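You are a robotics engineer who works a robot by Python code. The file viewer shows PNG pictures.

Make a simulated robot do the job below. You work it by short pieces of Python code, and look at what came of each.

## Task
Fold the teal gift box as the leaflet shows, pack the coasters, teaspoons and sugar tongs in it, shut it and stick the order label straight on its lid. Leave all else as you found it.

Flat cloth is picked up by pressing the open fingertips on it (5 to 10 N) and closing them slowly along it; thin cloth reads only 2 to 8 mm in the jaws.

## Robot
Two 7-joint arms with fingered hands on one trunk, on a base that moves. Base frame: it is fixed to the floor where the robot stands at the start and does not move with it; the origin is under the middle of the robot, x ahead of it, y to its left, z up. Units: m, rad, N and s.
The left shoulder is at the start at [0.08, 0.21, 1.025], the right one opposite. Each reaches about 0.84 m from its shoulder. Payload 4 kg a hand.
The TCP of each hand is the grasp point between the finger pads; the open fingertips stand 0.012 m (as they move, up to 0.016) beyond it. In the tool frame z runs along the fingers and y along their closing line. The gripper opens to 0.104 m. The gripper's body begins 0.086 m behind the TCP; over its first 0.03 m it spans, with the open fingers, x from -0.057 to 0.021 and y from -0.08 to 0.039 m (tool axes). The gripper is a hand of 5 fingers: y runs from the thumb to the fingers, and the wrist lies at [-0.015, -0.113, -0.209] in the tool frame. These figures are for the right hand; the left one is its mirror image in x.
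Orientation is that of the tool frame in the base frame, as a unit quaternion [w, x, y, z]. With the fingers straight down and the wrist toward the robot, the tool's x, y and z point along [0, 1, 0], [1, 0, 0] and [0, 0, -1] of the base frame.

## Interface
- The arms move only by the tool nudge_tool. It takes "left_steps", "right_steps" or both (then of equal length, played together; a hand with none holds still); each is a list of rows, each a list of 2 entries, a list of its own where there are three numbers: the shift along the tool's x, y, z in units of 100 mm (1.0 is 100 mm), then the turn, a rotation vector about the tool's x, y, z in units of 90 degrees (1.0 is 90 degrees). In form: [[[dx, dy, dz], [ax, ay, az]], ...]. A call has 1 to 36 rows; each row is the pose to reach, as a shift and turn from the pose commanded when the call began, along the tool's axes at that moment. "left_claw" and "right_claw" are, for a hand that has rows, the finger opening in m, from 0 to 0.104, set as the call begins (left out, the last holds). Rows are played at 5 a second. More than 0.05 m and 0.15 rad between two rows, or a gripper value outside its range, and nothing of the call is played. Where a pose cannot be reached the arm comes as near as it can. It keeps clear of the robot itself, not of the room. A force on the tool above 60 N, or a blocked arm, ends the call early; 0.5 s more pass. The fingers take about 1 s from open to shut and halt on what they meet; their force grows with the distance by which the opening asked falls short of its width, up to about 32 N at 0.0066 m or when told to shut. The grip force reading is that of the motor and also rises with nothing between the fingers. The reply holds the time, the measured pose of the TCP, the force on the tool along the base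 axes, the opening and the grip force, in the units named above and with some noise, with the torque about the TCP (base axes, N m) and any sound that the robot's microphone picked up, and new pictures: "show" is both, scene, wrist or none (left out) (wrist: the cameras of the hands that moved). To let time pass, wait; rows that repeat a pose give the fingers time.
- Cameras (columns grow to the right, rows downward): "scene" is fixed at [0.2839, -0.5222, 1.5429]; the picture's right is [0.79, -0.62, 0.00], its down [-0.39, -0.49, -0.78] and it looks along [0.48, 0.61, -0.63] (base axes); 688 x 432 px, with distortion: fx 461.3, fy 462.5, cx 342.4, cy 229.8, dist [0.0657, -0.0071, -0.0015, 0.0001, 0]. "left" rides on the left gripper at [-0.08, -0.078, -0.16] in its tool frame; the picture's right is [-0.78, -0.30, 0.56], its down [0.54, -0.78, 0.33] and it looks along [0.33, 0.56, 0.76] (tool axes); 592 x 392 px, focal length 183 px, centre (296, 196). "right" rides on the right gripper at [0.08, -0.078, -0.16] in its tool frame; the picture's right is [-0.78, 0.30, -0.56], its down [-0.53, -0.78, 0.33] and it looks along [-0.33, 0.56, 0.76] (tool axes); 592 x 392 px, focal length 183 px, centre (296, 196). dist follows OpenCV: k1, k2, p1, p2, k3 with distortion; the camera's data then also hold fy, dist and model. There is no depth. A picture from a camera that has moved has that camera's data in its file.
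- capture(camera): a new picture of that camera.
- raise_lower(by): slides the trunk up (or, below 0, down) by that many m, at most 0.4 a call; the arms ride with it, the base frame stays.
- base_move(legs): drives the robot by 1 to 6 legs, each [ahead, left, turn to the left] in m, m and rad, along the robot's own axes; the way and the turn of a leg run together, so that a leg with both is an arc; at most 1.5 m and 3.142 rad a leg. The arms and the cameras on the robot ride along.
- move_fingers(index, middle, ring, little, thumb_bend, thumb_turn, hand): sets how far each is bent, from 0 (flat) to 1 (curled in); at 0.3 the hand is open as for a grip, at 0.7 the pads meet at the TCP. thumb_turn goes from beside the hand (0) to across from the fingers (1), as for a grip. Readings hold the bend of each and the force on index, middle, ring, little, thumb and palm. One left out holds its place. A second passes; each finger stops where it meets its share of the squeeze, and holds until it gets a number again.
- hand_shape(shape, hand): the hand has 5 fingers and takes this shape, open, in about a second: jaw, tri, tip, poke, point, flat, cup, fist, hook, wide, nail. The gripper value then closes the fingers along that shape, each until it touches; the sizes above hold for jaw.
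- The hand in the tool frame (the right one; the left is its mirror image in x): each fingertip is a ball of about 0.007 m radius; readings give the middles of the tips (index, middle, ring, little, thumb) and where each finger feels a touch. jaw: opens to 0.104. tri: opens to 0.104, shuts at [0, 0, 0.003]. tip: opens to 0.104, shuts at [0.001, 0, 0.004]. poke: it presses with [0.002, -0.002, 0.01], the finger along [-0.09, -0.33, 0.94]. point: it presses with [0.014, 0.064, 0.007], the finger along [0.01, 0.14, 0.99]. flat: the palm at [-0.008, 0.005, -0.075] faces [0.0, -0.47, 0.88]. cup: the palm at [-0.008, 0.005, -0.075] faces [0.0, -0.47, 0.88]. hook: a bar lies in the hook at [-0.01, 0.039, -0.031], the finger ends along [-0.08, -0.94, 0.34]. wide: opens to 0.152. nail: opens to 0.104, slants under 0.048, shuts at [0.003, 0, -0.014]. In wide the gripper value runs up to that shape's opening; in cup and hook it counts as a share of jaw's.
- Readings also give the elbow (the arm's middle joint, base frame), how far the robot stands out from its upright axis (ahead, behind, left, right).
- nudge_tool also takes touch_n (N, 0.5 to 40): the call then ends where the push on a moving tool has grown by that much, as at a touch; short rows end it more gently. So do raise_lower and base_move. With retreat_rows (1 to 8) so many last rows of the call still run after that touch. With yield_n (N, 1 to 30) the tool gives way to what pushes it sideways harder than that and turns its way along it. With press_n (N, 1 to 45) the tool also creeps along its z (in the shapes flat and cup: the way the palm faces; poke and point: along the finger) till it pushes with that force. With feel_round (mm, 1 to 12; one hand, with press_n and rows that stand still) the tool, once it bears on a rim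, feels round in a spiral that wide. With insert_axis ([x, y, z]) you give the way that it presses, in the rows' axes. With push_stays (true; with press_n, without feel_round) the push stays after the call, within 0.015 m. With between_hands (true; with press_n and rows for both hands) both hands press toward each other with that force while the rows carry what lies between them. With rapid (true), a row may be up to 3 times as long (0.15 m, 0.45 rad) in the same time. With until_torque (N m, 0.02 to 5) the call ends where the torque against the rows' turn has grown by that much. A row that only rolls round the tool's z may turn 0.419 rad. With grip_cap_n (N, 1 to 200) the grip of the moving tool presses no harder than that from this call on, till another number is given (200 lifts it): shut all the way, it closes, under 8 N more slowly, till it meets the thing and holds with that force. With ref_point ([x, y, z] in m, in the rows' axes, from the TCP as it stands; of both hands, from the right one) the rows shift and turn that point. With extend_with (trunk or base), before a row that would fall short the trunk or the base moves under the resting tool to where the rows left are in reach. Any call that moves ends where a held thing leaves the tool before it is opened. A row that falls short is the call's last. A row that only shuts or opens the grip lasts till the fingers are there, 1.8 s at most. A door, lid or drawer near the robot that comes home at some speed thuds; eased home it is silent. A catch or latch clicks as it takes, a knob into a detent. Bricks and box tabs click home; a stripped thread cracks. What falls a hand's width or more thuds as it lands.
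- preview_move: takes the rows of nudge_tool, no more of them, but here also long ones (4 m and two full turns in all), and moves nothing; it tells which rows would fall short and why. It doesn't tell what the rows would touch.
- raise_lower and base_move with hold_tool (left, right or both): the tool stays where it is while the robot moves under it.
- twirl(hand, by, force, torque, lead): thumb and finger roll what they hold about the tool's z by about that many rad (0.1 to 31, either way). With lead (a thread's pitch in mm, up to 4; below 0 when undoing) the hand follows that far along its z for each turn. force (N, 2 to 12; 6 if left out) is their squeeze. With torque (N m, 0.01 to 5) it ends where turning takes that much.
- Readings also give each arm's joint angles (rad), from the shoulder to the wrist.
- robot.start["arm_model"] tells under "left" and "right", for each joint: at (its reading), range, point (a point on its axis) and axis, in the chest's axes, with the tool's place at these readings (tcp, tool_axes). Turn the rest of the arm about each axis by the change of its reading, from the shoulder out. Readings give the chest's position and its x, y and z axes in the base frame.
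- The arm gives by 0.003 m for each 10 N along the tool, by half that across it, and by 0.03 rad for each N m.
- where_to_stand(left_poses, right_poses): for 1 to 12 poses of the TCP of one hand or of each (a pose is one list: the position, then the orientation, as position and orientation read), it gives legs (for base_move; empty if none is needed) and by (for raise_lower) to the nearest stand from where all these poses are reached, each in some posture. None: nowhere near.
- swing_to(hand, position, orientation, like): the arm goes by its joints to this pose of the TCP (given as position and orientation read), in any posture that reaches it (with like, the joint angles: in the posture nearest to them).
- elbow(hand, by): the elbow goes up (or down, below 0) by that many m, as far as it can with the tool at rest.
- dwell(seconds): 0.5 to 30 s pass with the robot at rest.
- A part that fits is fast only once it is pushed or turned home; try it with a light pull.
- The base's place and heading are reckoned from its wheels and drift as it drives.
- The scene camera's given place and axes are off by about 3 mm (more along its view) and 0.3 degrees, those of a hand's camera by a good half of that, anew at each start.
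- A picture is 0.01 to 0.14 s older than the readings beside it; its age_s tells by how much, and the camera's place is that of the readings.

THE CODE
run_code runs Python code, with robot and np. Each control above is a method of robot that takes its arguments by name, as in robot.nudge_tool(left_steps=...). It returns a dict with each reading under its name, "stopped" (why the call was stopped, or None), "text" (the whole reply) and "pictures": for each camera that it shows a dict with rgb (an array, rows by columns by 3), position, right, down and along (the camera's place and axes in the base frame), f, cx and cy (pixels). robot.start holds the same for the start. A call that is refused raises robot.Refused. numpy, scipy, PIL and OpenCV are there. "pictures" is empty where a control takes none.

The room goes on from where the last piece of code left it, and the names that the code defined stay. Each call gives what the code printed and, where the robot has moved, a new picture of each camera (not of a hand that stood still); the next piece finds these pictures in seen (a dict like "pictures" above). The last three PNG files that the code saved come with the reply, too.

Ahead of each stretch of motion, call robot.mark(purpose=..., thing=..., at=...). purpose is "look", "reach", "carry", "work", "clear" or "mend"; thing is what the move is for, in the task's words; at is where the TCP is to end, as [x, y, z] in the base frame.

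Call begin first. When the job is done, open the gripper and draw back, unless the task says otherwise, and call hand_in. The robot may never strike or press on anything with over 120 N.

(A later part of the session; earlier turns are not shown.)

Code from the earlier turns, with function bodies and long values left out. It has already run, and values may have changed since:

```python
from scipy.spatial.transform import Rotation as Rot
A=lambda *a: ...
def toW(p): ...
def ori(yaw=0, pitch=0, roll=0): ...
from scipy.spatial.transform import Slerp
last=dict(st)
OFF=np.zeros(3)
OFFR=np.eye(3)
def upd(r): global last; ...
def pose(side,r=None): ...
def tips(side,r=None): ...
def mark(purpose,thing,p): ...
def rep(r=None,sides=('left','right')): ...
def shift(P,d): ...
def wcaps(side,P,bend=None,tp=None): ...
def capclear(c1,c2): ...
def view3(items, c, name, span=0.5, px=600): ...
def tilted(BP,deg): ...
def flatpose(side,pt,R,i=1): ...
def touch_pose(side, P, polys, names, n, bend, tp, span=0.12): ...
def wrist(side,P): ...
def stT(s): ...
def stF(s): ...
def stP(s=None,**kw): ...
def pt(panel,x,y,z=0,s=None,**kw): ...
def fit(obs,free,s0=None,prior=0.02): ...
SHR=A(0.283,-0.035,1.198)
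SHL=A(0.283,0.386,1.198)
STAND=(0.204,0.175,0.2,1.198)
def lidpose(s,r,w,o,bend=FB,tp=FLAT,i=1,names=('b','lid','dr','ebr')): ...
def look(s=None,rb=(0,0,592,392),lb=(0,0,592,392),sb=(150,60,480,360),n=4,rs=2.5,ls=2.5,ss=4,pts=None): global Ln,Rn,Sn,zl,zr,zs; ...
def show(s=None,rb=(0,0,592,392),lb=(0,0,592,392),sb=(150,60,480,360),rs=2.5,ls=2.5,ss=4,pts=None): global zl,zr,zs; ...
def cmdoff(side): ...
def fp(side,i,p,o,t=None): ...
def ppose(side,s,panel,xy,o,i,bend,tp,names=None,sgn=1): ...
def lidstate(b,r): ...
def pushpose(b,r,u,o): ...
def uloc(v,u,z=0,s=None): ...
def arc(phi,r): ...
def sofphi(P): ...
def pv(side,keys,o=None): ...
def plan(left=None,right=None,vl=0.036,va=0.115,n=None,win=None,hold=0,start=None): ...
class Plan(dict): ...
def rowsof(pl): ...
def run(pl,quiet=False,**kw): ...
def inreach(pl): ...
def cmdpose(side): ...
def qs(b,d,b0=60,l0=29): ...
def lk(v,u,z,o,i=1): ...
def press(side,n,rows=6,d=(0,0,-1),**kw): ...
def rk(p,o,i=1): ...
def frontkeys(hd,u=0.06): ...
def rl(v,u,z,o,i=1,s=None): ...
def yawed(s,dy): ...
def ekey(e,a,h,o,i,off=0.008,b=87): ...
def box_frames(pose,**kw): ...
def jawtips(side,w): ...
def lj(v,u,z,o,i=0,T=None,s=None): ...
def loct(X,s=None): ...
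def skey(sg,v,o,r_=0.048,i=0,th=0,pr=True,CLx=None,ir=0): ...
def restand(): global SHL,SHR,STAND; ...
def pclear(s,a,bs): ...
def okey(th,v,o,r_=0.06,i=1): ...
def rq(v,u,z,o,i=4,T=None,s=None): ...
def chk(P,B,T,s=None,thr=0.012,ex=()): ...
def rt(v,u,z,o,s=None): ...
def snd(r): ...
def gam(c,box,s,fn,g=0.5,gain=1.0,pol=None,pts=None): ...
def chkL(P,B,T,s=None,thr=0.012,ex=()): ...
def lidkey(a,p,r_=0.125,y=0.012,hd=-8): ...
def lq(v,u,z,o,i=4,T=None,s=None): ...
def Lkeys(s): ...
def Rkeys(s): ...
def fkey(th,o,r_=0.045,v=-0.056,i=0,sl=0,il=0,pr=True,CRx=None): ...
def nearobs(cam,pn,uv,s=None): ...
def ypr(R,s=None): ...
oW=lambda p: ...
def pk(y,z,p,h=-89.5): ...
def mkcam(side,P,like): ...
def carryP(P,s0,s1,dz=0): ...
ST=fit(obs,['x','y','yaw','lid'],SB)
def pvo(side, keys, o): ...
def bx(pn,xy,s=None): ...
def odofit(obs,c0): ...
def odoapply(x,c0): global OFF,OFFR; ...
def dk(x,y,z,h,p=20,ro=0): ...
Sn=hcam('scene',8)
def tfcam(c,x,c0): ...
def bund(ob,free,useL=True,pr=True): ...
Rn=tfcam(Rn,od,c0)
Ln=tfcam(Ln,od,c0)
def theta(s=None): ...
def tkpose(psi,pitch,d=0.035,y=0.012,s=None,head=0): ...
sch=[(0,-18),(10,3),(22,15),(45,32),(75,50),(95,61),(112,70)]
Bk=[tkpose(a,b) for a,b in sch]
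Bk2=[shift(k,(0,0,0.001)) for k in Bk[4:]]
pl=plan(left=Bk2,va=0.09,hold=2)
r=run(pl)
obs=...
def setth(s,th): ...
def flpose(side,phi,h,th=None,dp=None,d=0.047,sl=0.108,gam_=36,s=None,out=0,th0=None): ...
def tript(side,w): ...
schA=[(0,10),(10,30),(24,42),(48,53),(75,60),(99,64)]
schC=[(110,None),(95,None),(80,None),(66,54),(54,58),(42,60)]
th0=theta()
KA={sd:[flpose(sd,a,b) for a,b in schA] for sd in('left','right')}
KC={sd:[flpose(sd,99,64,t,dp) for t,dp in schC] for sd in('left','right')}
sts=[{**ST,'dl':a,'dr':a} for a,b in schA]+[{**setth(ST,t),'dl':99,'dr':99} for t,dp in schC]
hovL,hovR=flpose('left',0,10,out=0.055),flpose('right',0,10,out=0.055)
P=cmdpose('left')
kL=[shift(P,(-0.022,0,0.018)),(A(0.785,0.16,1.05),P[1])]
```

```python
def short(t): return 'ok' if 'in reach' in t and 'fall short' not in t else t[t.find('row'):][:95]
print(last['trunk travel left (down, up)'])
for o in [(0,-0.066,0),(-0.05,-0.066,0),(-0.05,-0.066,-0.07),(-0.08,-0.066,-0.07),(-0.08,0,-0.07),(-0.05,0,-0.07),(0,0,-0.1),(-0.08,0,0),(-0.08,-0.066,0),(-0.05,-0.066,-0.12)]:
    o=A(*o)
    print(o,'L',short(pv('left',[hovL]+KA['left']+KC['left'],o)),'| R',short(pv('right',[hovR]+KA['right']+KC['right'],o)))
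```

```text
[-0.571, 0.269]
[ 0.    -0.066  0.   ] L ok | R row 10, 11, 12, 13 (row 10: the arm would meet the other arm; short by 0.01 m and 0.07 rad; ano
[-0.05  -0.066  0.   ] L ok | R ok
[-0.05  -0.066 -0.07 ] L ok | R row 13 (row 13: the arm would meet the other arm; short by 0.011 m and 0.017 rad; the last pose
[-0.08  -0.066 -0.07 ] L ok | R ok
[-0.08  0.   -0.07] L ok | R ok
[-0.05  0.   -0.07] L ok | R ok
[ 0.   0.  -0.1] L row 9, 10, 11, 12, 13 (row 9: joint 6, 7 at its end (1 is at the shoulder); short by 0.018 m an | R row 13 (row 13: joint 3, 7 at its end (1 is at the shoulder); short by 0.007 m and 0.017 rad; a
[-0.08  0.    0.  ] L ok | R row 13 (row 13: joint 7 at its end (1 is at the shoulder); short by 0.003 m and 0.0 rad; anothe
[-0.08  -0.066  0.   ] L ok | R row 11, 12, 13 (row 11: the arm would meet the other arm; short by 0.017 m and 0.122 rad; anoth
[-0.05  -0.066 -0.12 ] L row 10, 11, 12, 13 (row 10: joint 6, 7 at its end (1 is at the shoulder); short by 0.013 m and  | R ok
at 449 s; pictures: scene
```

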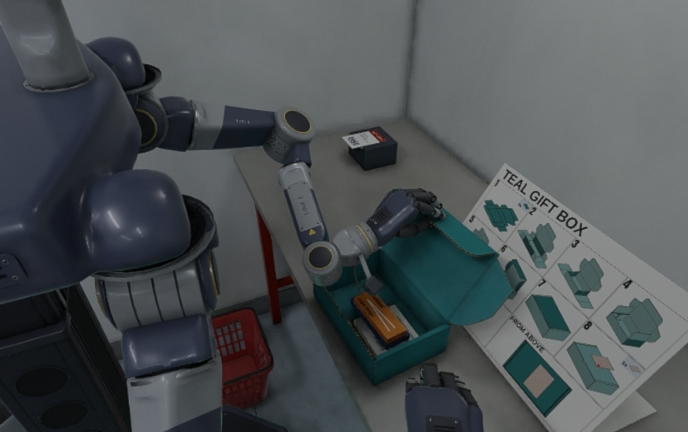

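```python
print(OFFR@toW(last['right_elbow'])+OFF, wrist('right',pose('right')))
P=cmdpose('left')
kL=[shift(P,(-0.008,0,0.010)),(P[0]+A(-0.04,0.003,0.03),ori(2,60))]
mark('clear','tuck flap of the gift box',kL[-1][0])
r=run(Plan({'left':[pose('left')]*2}),left_claw=0.05,quiet=True)
pl=plan(left=kL,vl=0.02); assert inreach(pl); r=run(pl)
look(n=3,rb=(205,40,425,225),rs=6,lb=(100,100,592,392),ls=3,sb=(300,100,560,400),ss=4,pts=tips('left'))
```

```text
[ 0.3256 -0.2424  0.984 ] [ 0.5187 -0.3787  1.1693]
t 452.7 stopped: None []
left p [0.8138 0.1342 1.0406] F [-0.7 -0.4  0. ] ff [0.2, 0.0, 0.1, 0.0, 0.1, 0.0] bend [0.51, 0.51, 0.5, 0.5, 0.51, 1.0] w 0.0502 q [ 0.09  1.22 -1.86  1.77 -0.49 -1.85  1.74]
["left joints allow a turn about the tool's z of: [1.222, -2.443]"]
 err left [ 0.9 -1.2 -0.9] mm [ 0.  -0.1  0.3] rows 4
at 453 s; pictures: scene, left, r.png, l.png, s.png
```

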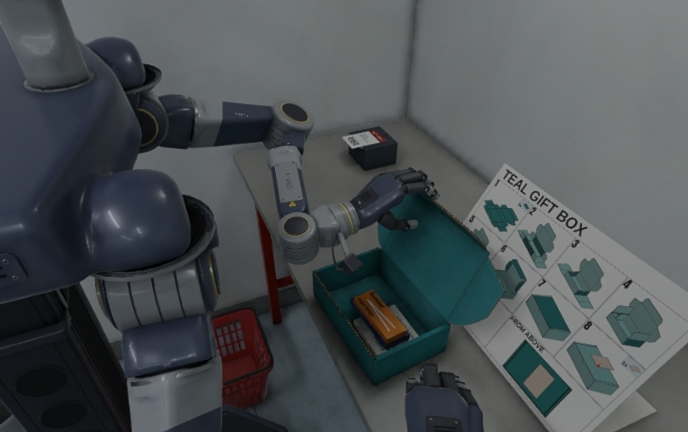

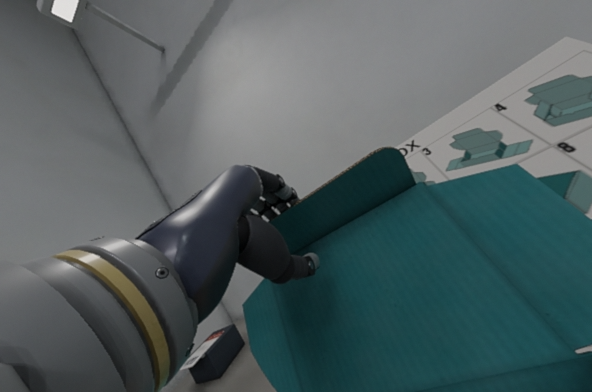

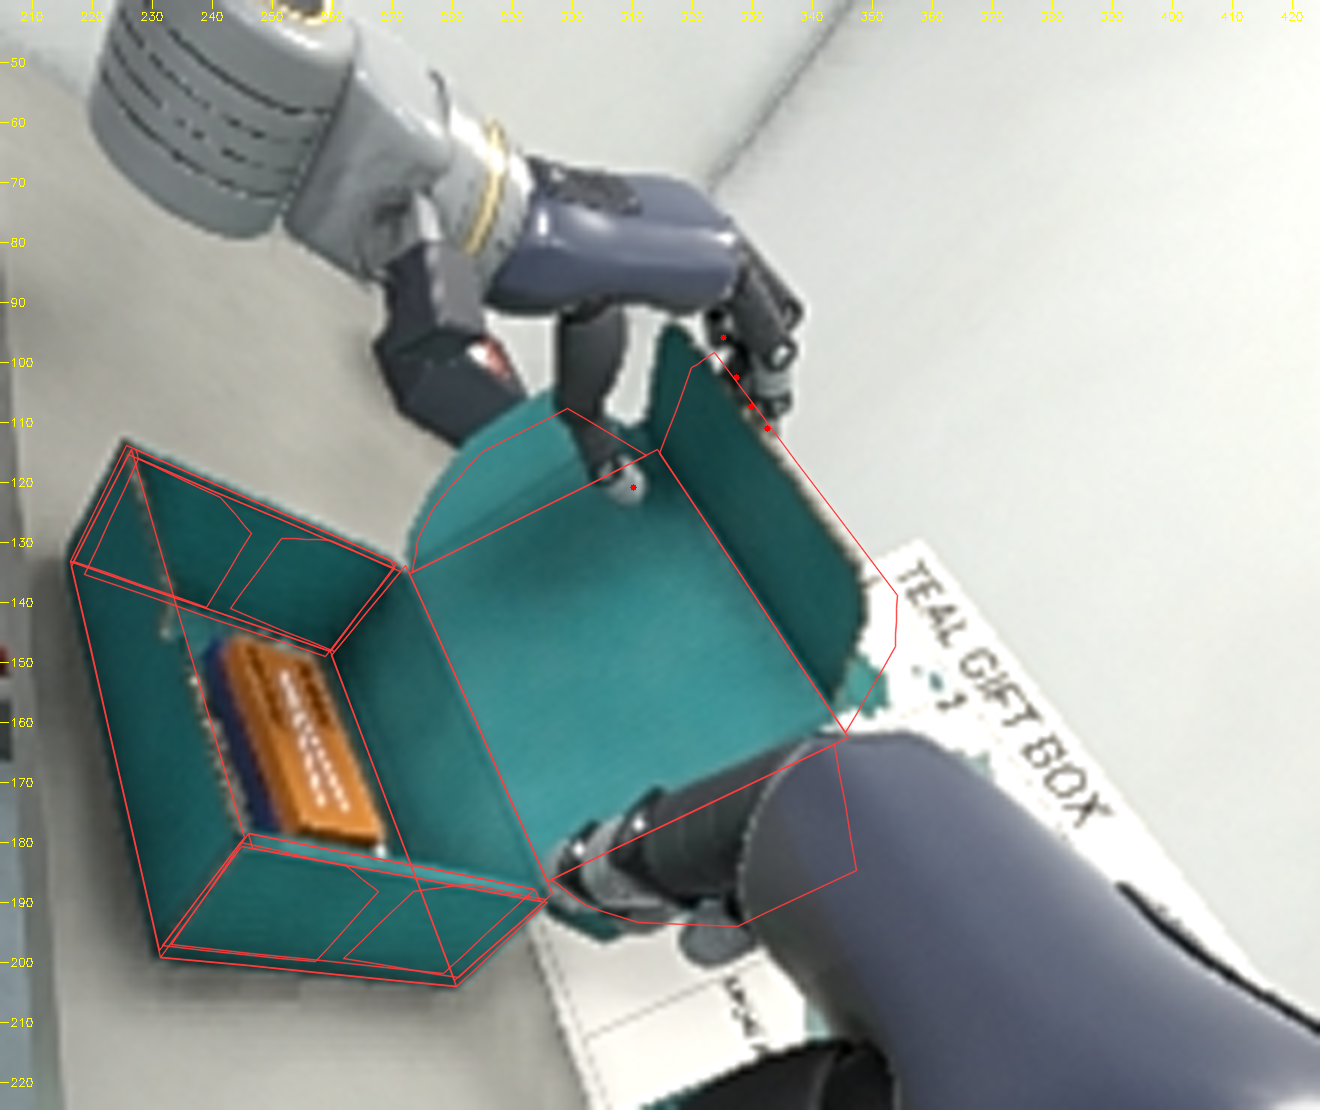

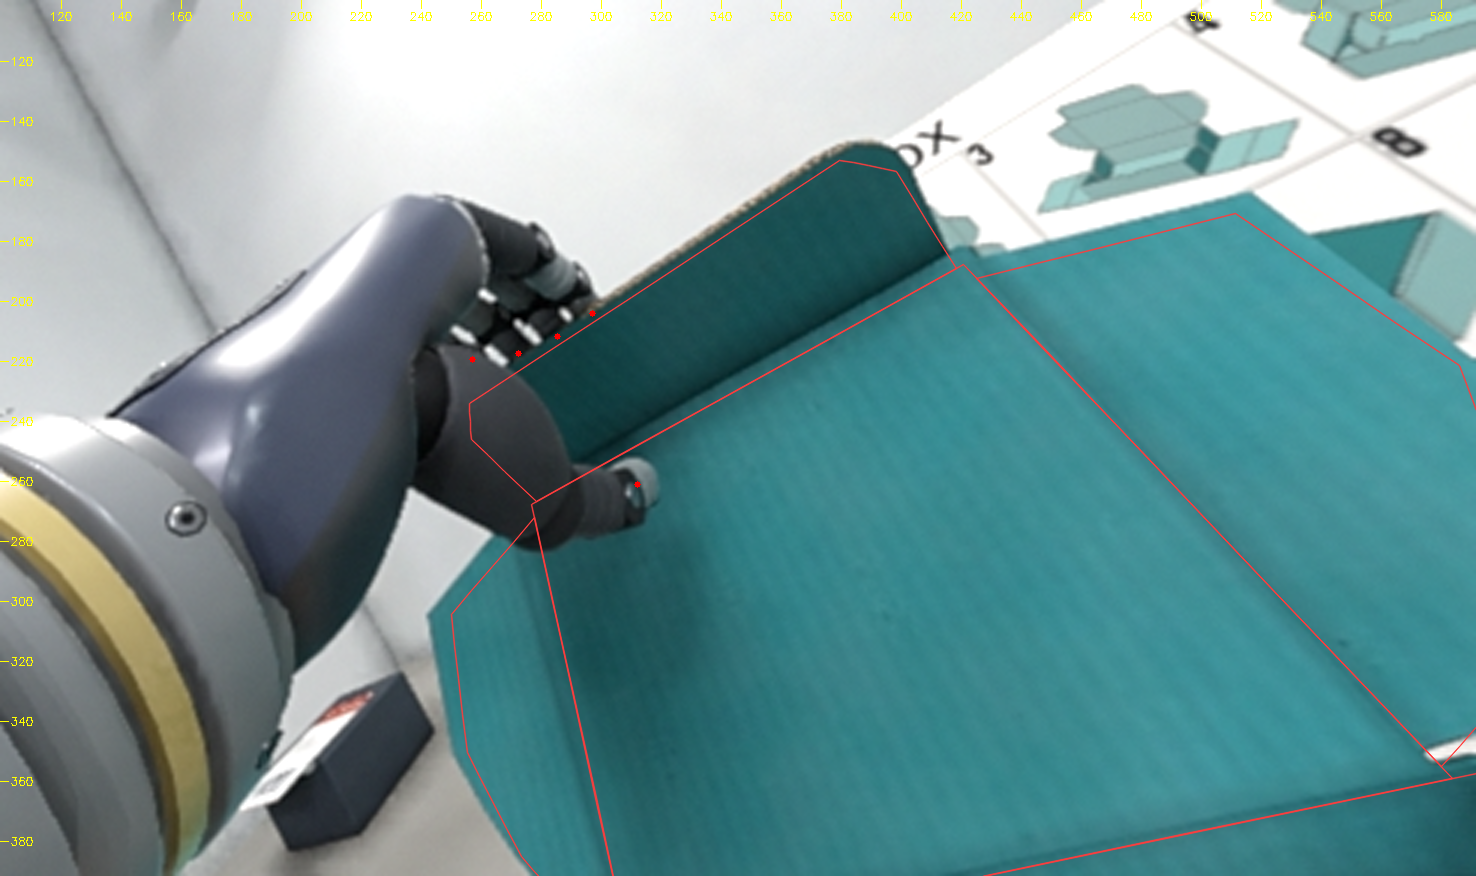

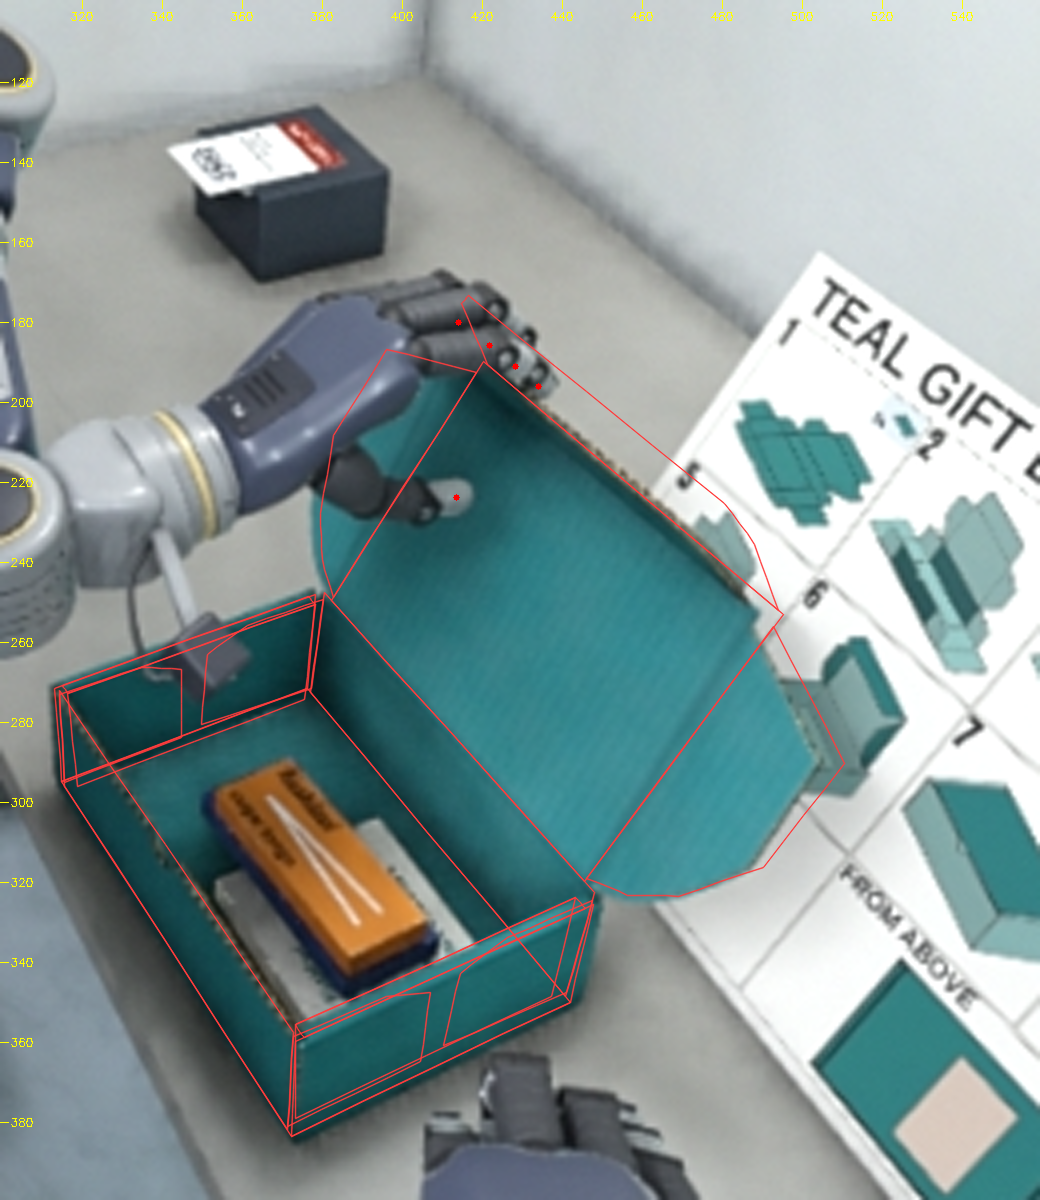

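```python
P=cmdpose('left')
Rmid=Slerp([0,1],Rot.from_matrix([P[1],hovL[1]]))(0.55).as_matrix()
kL=[shift(P,(-0.004,0.004,0.022)),(A(0.795,0.20,1.085),Slerp([0,1],Rot.from_matrix([P[1],hovL[1]]))(0.15).as_matrix()),(A(0.85,0.36,1.075),Rmid)]
pl=plan(left=kL); T5,B5=jawtips('left',0.05)
for Q in pl['left']: print(np.round(Q[0],3),chkL(Q,B5,T5,{**setth(ST,118),'tuck':66},thr=0.02))
assert inreach(pl)
mark('reach','dust flaps of the gift box',hovL[0])
r=run(pl)
r=upd(robot.base_move(legs=[[-0.068,-0.06,0.0]])); rep(r); restand()
look(n=5,rb=(180,40,400,225),rs=6,lb=(100,100,592,392),ls=3,sb=(300,100,560,400),ss=4,pts=tips('left'))
```

```text
[0.813 0.135 1.049] {'f1/tuck': 4, 'f0/tuck': 4, 'f2/tuck': 6, 'f3/tuck': 17}
[0.809 0.141 1.065] {'f1/tuck': 20}
[0.801 0.163 1.078] {}
[0.795 0.192 1.085] {}
[0.795 0.217 1.085] {}
[0.798 0.242 1.085] {}
[0.803 0.267 1.084] {}
[0.811 0.291 1.083] {}
[0.822 0.316 1.081] {}
[0.835 0.34  1.078] {}
[0.846 0.355 1.076] {}
[0.85  0.36  1.075] {}
t 456.1 stopped: None []
left p [0.8482 0.3601 1.0742] F [0.1 0.3 0.2] ff [0.0, 0.0, 0.0, 0.0, 0.0, 0.0] bend [0.51, 0.51, 0.5, 0.5, 0.51, 1.0] w 0.0502 q [ 1.03  1.24 -1.22  1.96  0.8  -1.23  1.3 ]
["left joints allow a turn about the tool's z of: [3.665, -2.094]"]
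 err left [-1.8  0.1 -0.8] mm [0.1 0.3 0.2] rows 12
t 457.8 stopped: None []
left p [0.7782 0.3004 1.0728] F [ 0.1 -0.4  0.7] ff [0.0, 0.0, 0.0, 0.1, 0.0, 0.0] bend [0.51, 0.51, 0.5, 0.5, 0.51, 1.0] w 0.0502 q [ 1.03  1.24 -1.22  1.96  0.8  -1.23  1.3 ]
right p [ 0.5229 -0.275   1.0122] F [-0.7 -0.7 -0.1] ff [0.1, 0.0, 0.0, 0.1, 0.1, 0.0] bend [0.29, 0.28, 0.28, 0.24, 0.38, 0.97] w 0.1086 q [ 1.7   0.83 -0.78  1.66  1.84 -2.02 -1.09]
stand [0.224 0.118 0.46  1.197]
at 458 s; pictures: scene, right, left, r.png, l.png, s.png
```

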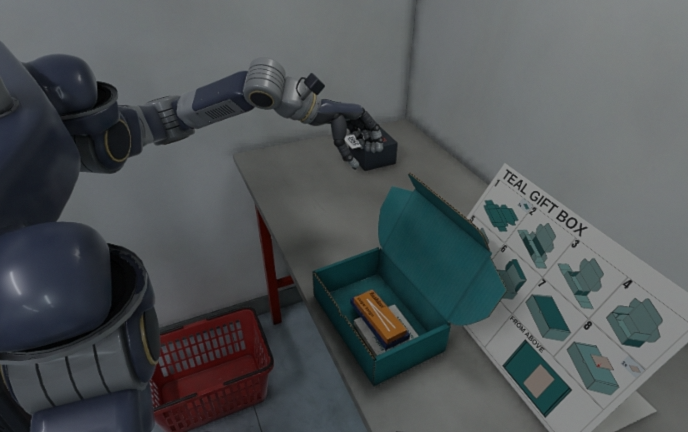

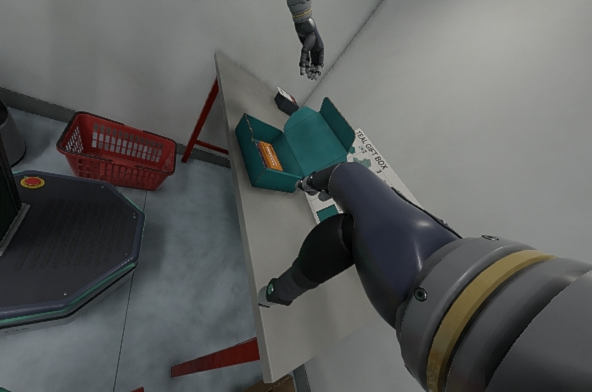

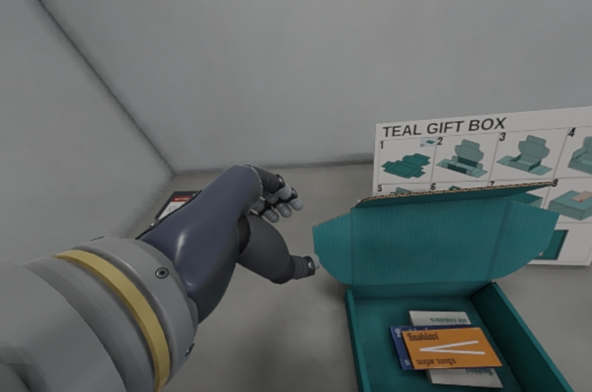

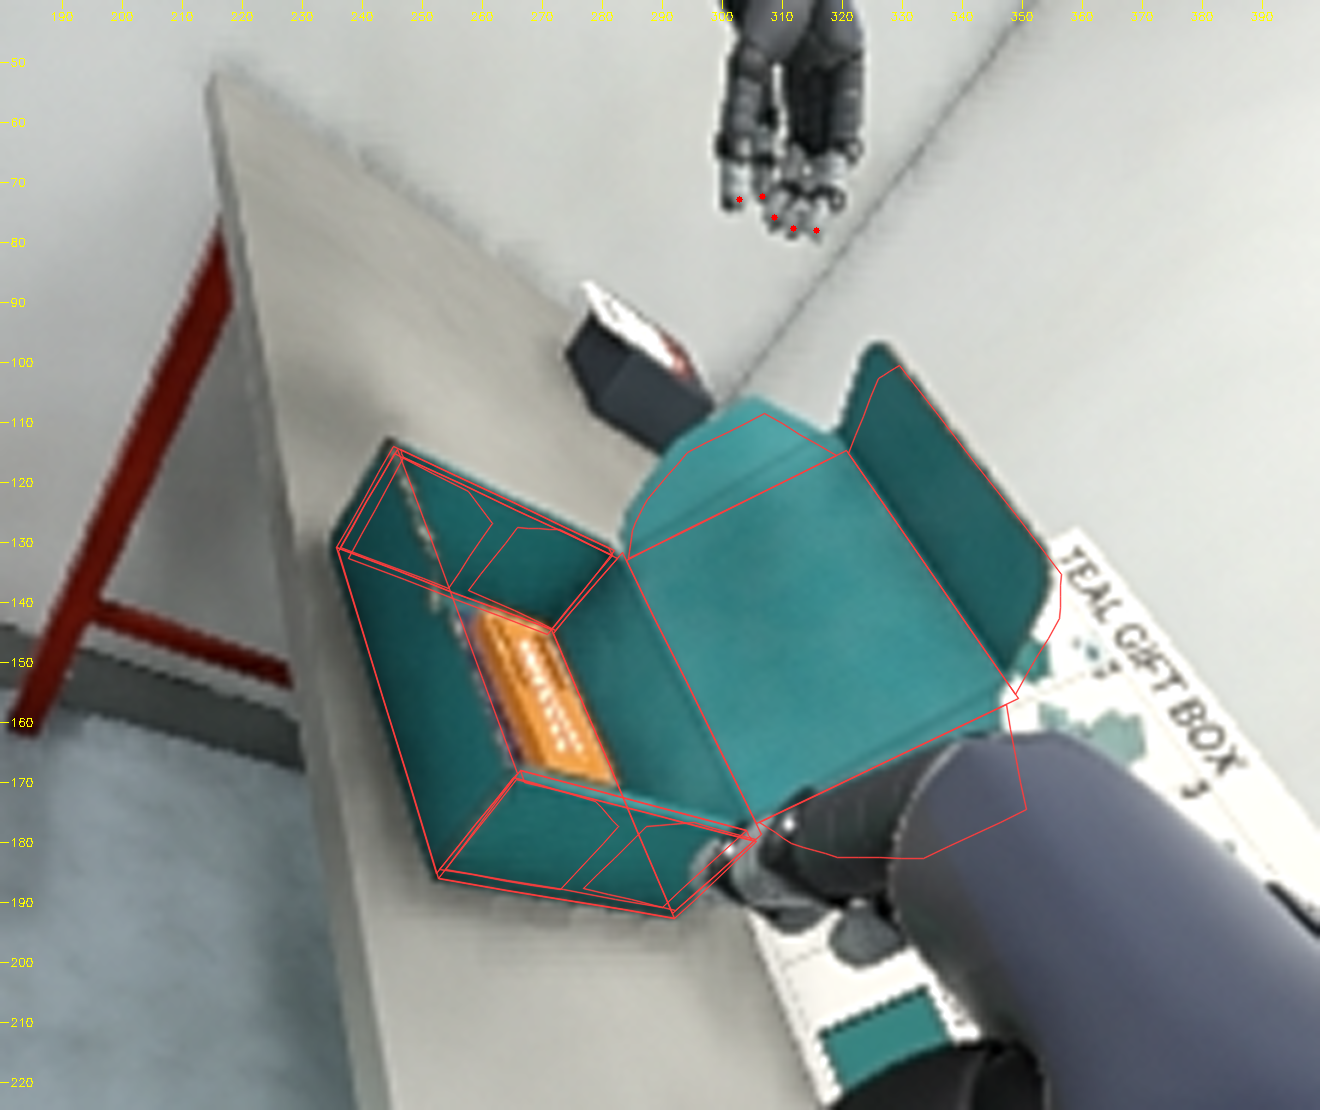

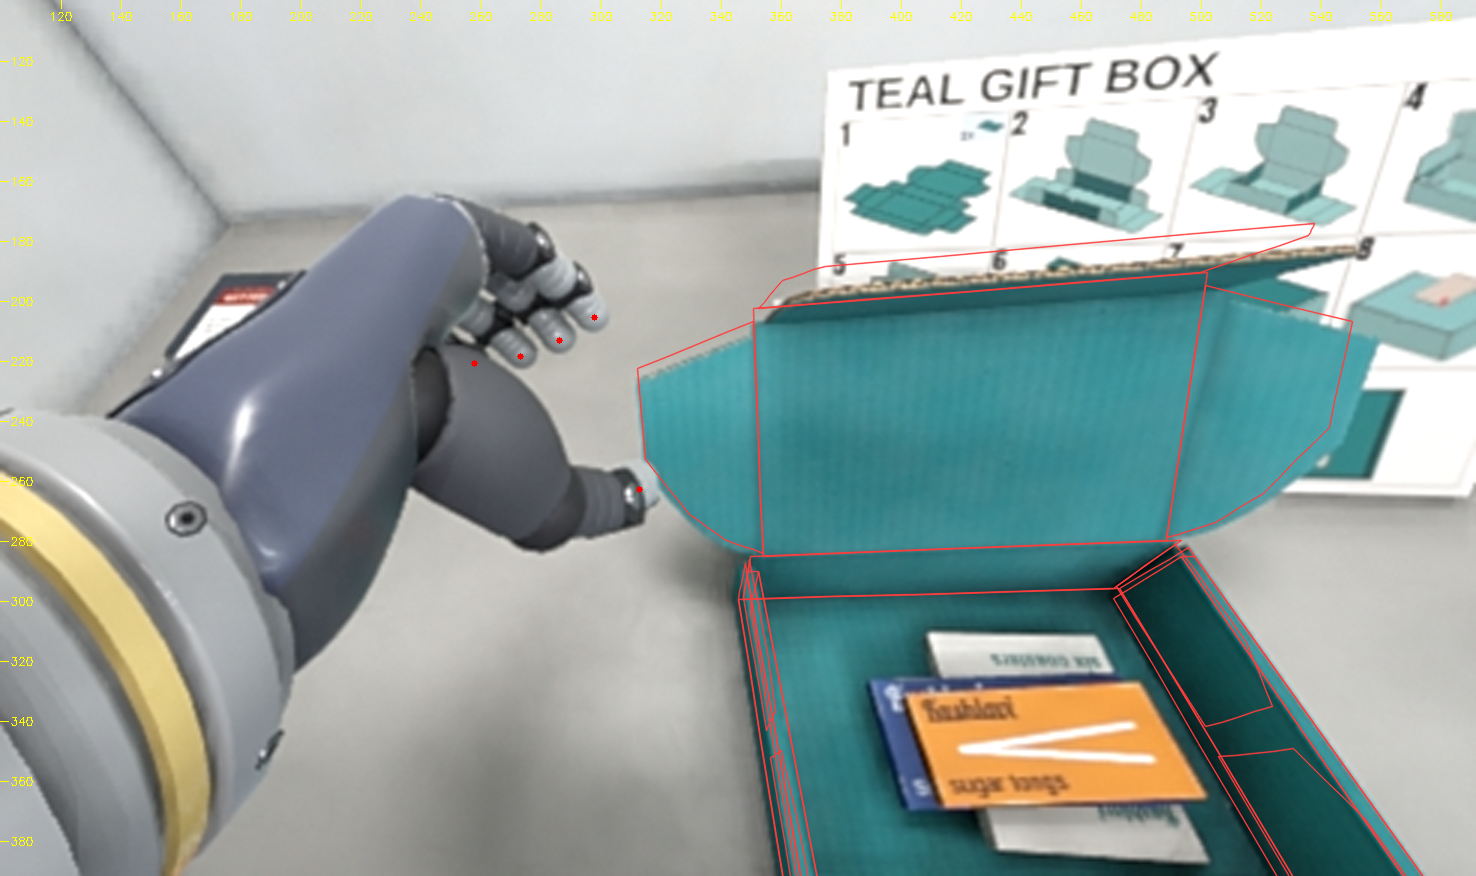

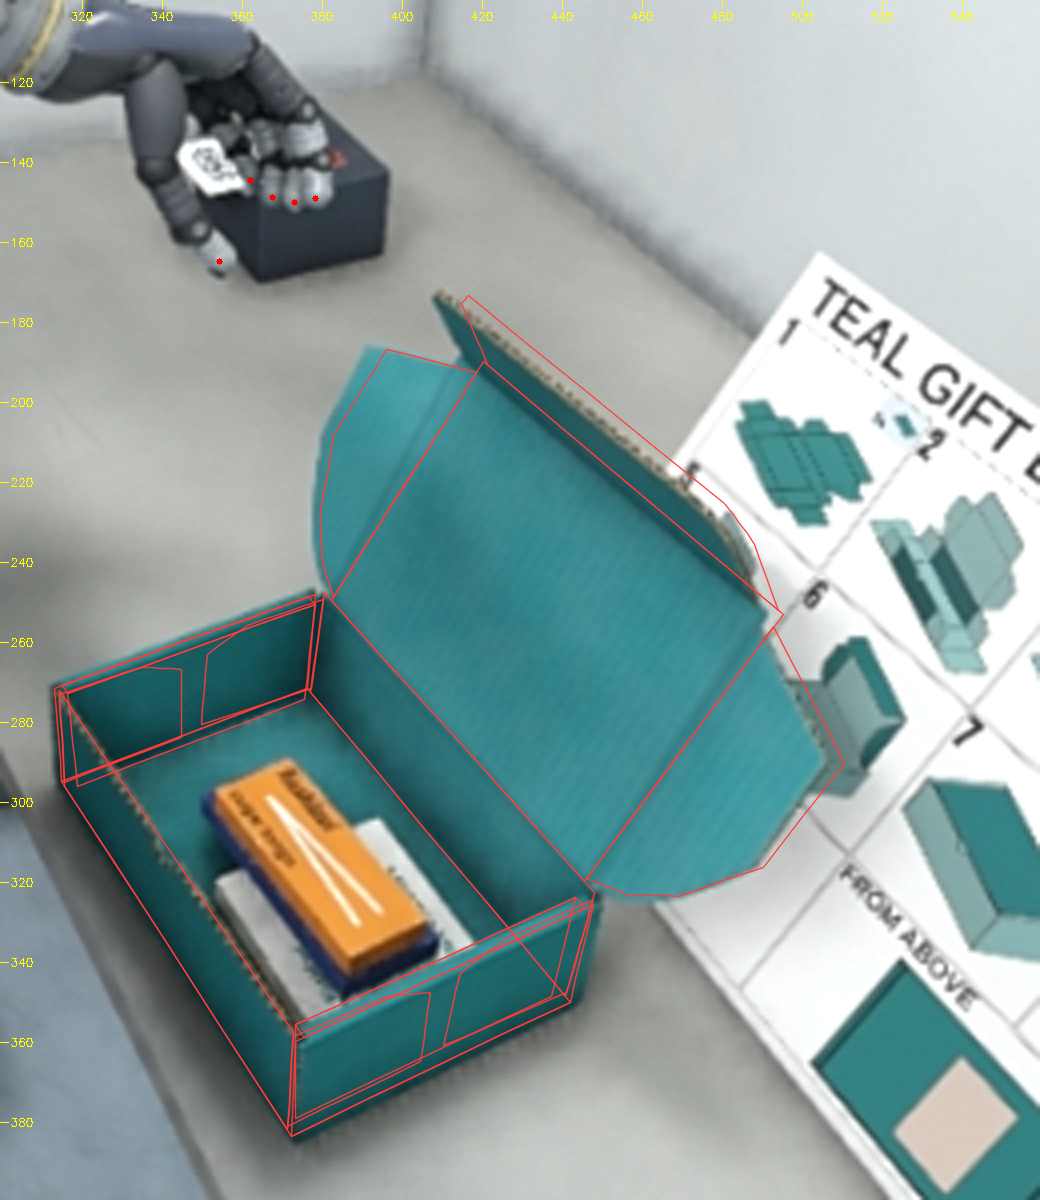

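```python
ob=[('S','dl',(0.065,-0.125),(391,186)),('S','dr',(0.065,0.125),(506,288.5)),('S','lid',(0.155,-0.111),(491,252)),
('S','floor',(-0.0795,-0.1235),(373,385)),('S','floor',(0.0795,-0.1235),(444,351)),('S','floor',(-0.0795,0.1235),(313.5,294)),('S','tuck',(0.061,0.100),(408.5,173)),
('R','dl',(0.065,-0.125),(305,105.5)),('R','lid',(0.155,0.111),(319,111.5)),('R','floor',(-0.0795,0.1235),(234.5,129)),('R','floor',(-0.0795,-0.1235),(252,186)),('R','floor',(0.0795,-0.1235),(292,192)),('R','tuck',(0.061,0.100),(326,96.5)),
('L','dl',(0.065,-0.125),(313,226)),('L','dr',(0.065,0.125),(558,212)),('L','lid',(0.155,0.111),(352,209)),('L','lid',(0,-0.111),(490,281)),('L','tuck',(0.061,-0.100),(552,183))]
c0=A(STAND[0],STAND[1],0)
s1,od=bund(ob,['x','y','yaw','lid','dl','dr','tuck'],useL=False)
ST.update(s1); odoapply(od,c0); Rn=tfcam(Rn,od,c0); Ln=tfcam(Ln,od,c0); print(theta())
show(rb=(180,40,400,225),rs=5,lb=(250,100,592,392),ls=3,sb=(300,150,560,400),ss=4,pts=tips('left'))
def mkA(gam_=34,schC=schC):
    global KA,KC,hovL,hovR,th0
    th0=theta()
    KA={sd:[flpose(sd,a,b,gam_=gam_) for a,b in schA] for sd in('left','right')}
    KC={sd:[flpose(sd,99,64,t,dp,gam_=gam_) for t,dp in schC] for sd in('left','right')}
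    hovL,hovR=flpose('left',0,10,out=0.05,gam_=gam_),flpose('right',0,10,out=0.05,gam_=gam_)
schC=[(105,None),(92,None),(80,None),(66,48),(54,52),(43,54)]
mkA(36,schC)
print(pv('left',[hovL]+KA['left']+KC['left'])); print(pv('right',[hovR]+KA['right']+KC['right']))
print(np.round(wrist('left',KC['left'][-1]),3),np.round(KC['left'][-1][1][:,2],2))
```

```text
{'x': 0.7159, 'y': 0.1088, 'yaw': 4.7, 'lid': -25.4, 'dl': 0.6, 'dr': 6.6, 'tuck': 59.9} odo [ 2.36 -1.54  0.07] dL -0.0
[0.5 0.7 0.5 0.4 1.4 1.3 0.2 0.4 0.2 0.9 0.4 0.5 0.7 1.4 1.  1.3 1.  0.9]
stand [0.226 0.116 0.46  1.197]
118.944044054821
every row is in reach
every row is in reach
[0.443 0.167 0.929] [ 0.93 -0.28 -0.22]
at 458 s; pictures: scene, r.png, l.png, s.png
```

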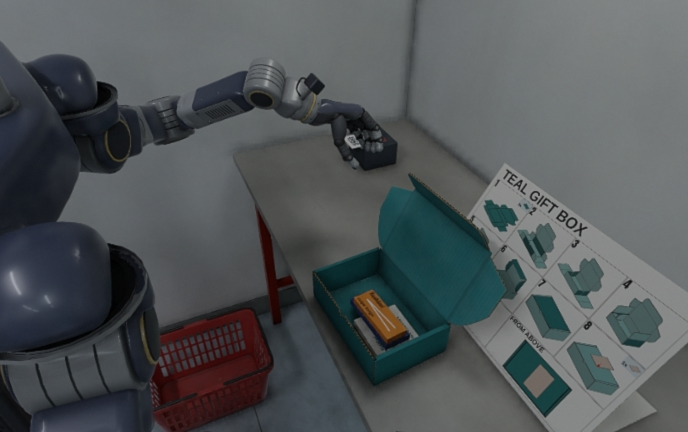

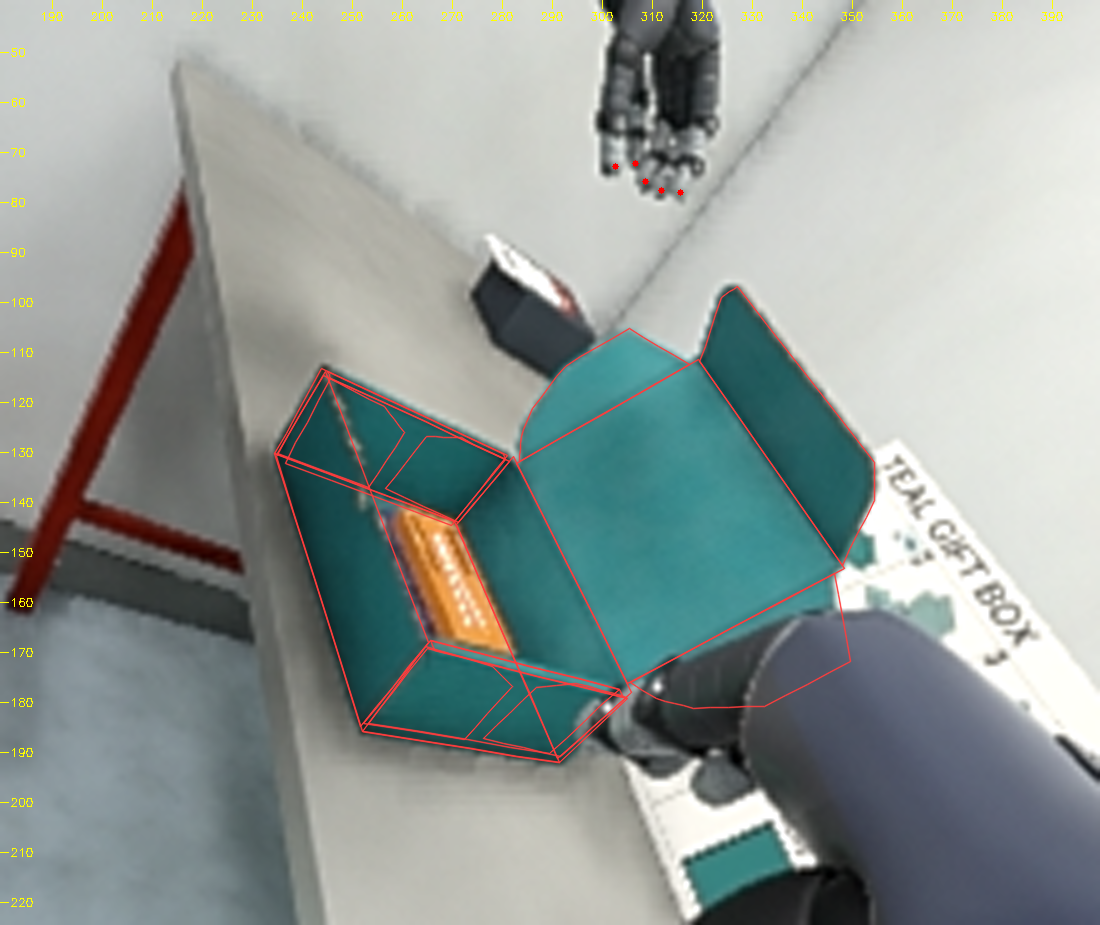

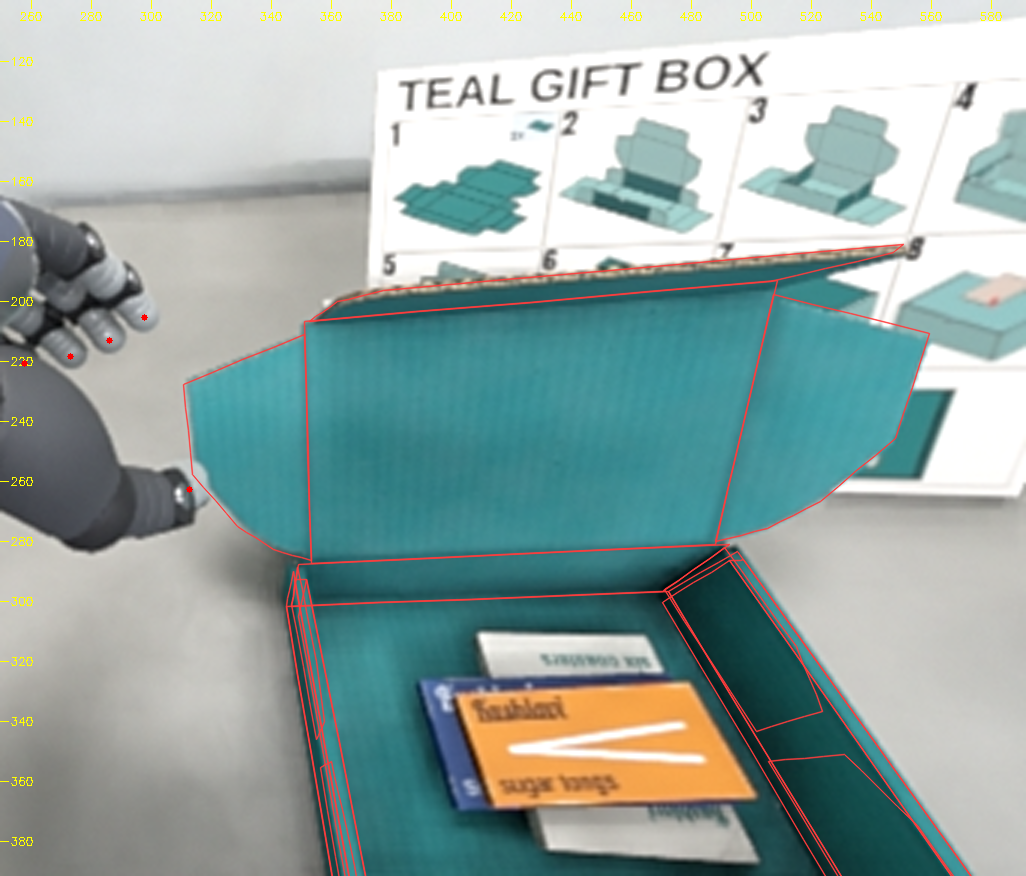

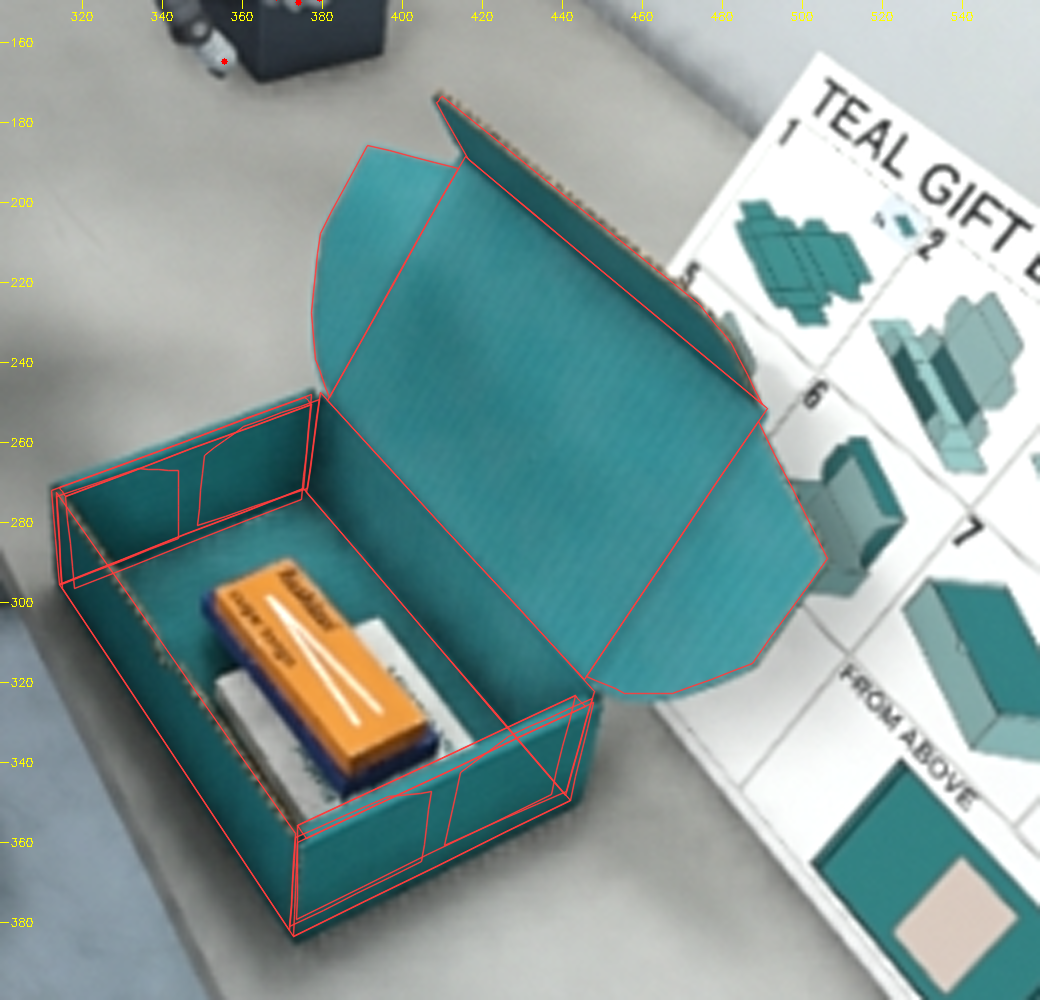

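```python
QL=flpose('left',0.6,10); QR=flpose('right',6.6,14)
hovL=flpose('left',0.6,10,out=0.05); hovR=flpose('right',6.6,14,out=0.055)
PR=pose('right')
kR=[(A(0.74,-0.17,1.03),Slerp([0,1],Rot.from_matrix([PR[1],hovR[1]]))(0.6).as_matrix()),hovR,QR]
kL=[shift(hovL,(0,0.008,0.012)),flpose('left',0.6,10,out=0.03),QL]
pl=plan(left=kL,right=kR,win={'left':(0.25,1)}); print(len(pl['left']))
TL,BL=jawtips('left',0.05); TR,BR=jawtips('right',0.05)
for a,b in zip(pl['left'],pl['right']): print(np.round(a[0],3),chkL(a,BL,TL,thr=0.02),np.round(b[0],3),chk(b,BR,TR,thr=0.03))
assert inreach(pl)
mark('reach','dust flaps of the gift box',QR[0])
r=run(pl,left_claw=0.05,right_claw=0.05,grip_cap_n=24)
look(n=4,rb=(100,100,492,392),rs=3,lb=(100,100,492,392),ls=3,sb=(300,100,600,400),ss=4,pts=np.r_[tips('left'),tips('right')])
```

```text
21
[0.78  0.3   1.073] {} [ 0.529 -0.275  1.013] {}
[0.78  0.3   1.073] {} [ 0.537 -0.271  1.015] {}
[0.78  0.3   1.073] {} [ 0.552 -0.265  1.017] {}
[0.78  0.3   1.073] {} [ 0.572 -0.257  1.021] {}
[0.78  0.3   1.073] {} [ 0.595 -0.246  1.024] {}
[0.782 0.3   1.073] {} [ 0.619 -0.234  1.026] {}
[0.788 0.304 1.073] {} [ 0.642 -0.223  1.028] {}
[0.798 0.309 1.072] {} [ 0.666 -0.211  1.029] {}
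[0.809 0.315 1.069] {} [ 0.689 -0.198  1.03 ] {}
[0.82  0.319 1.065] {} [ 0.712 -0.186  1.03 ] {}
[0.828 0.323 1.059] {} [ 0.735 -0.173  1.03 ] {}
[0.835 0.325 1.052] {} [ 0.759 -0.16   1.03 ] {}
[0.841 0.327 1.045] {} [ 0.788 -0.148  1.028] {}
[0.845 0.327 1.036] {} [ 0.817 -0.135  1.025] {}
[0.847 0.328 1.027] {} [ 0.843 -0.121  1.021] {}
[0.849 0.328 1.018] {} [ 0.864 -0.106  1.015] {}
[0.849 0.326 1.007] {} [ 0.874 -0.088  1.008] {}
[0.845 0.306 0.99 ] {} [ 0.873 -0.07   0.999] {'th/dr': 27}
[0.842 0.291 0.98 ] {} [ 0.867 -0.053  0.986] {'th/dr': 24, 'f1/dr': 26, 'f0/dr': 26, 'f2/dr': 30}
[0.839 0.282 0.975] {} [ 0.862 -0.042  0.978] {'f0/dr': 23, 'f1/dr': 23, 'th/dr': 24, 'f2/dr': 25}
[0.838 0.279 0.973] {} [ 0.86  -0.039  0.975] {'f0/dr': 22, 'f1/dr': 22, 'f2/dr': 24, 'th/dr': 25, 'f3/dr': 30}
t 462.6 stopped: None []
left p [0.8409 0.2792 0.973 ] F [-0.2 -0.3 -0.2] ff [0.0, 0.0, 0.1, 0.0, 0.0, 0.0] bend [0.51, 0.51, 0.5, 0.5, 0.51, 1.0] w 0.0502 q [ 0.8   1.11 -1.11  1.27  1.36 -1.2   1.02]
right p [ 0.8607 -0.0369  0.9741] F [-2.3  0.6  0.2] ff [0.0, 0.1, 0.0, 0.0, 0.0, 0.0] bend [0.51, 0.51, 0.51, 0.51, 0.5, 1.0] w 0.0497 q [ 0.63  1.16 -1.02  1.06  1.39 -1.26  0.85]
["left joints allow a turn about the tool's z of: [1.745, -1.396]", "right joints allow a turn about the tool's z of: [1.222, -1.396]"]
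 err left [2.5 0.6 0.1] mm [ 0.  -0.3  0.1] rows 21
 err right [ 0.7  1.9 -1.2] mm [ 0.2 -0.   0.2] rows 21
at 463 s; pictures: scene, right, left, r.png, l.png, s.png
```

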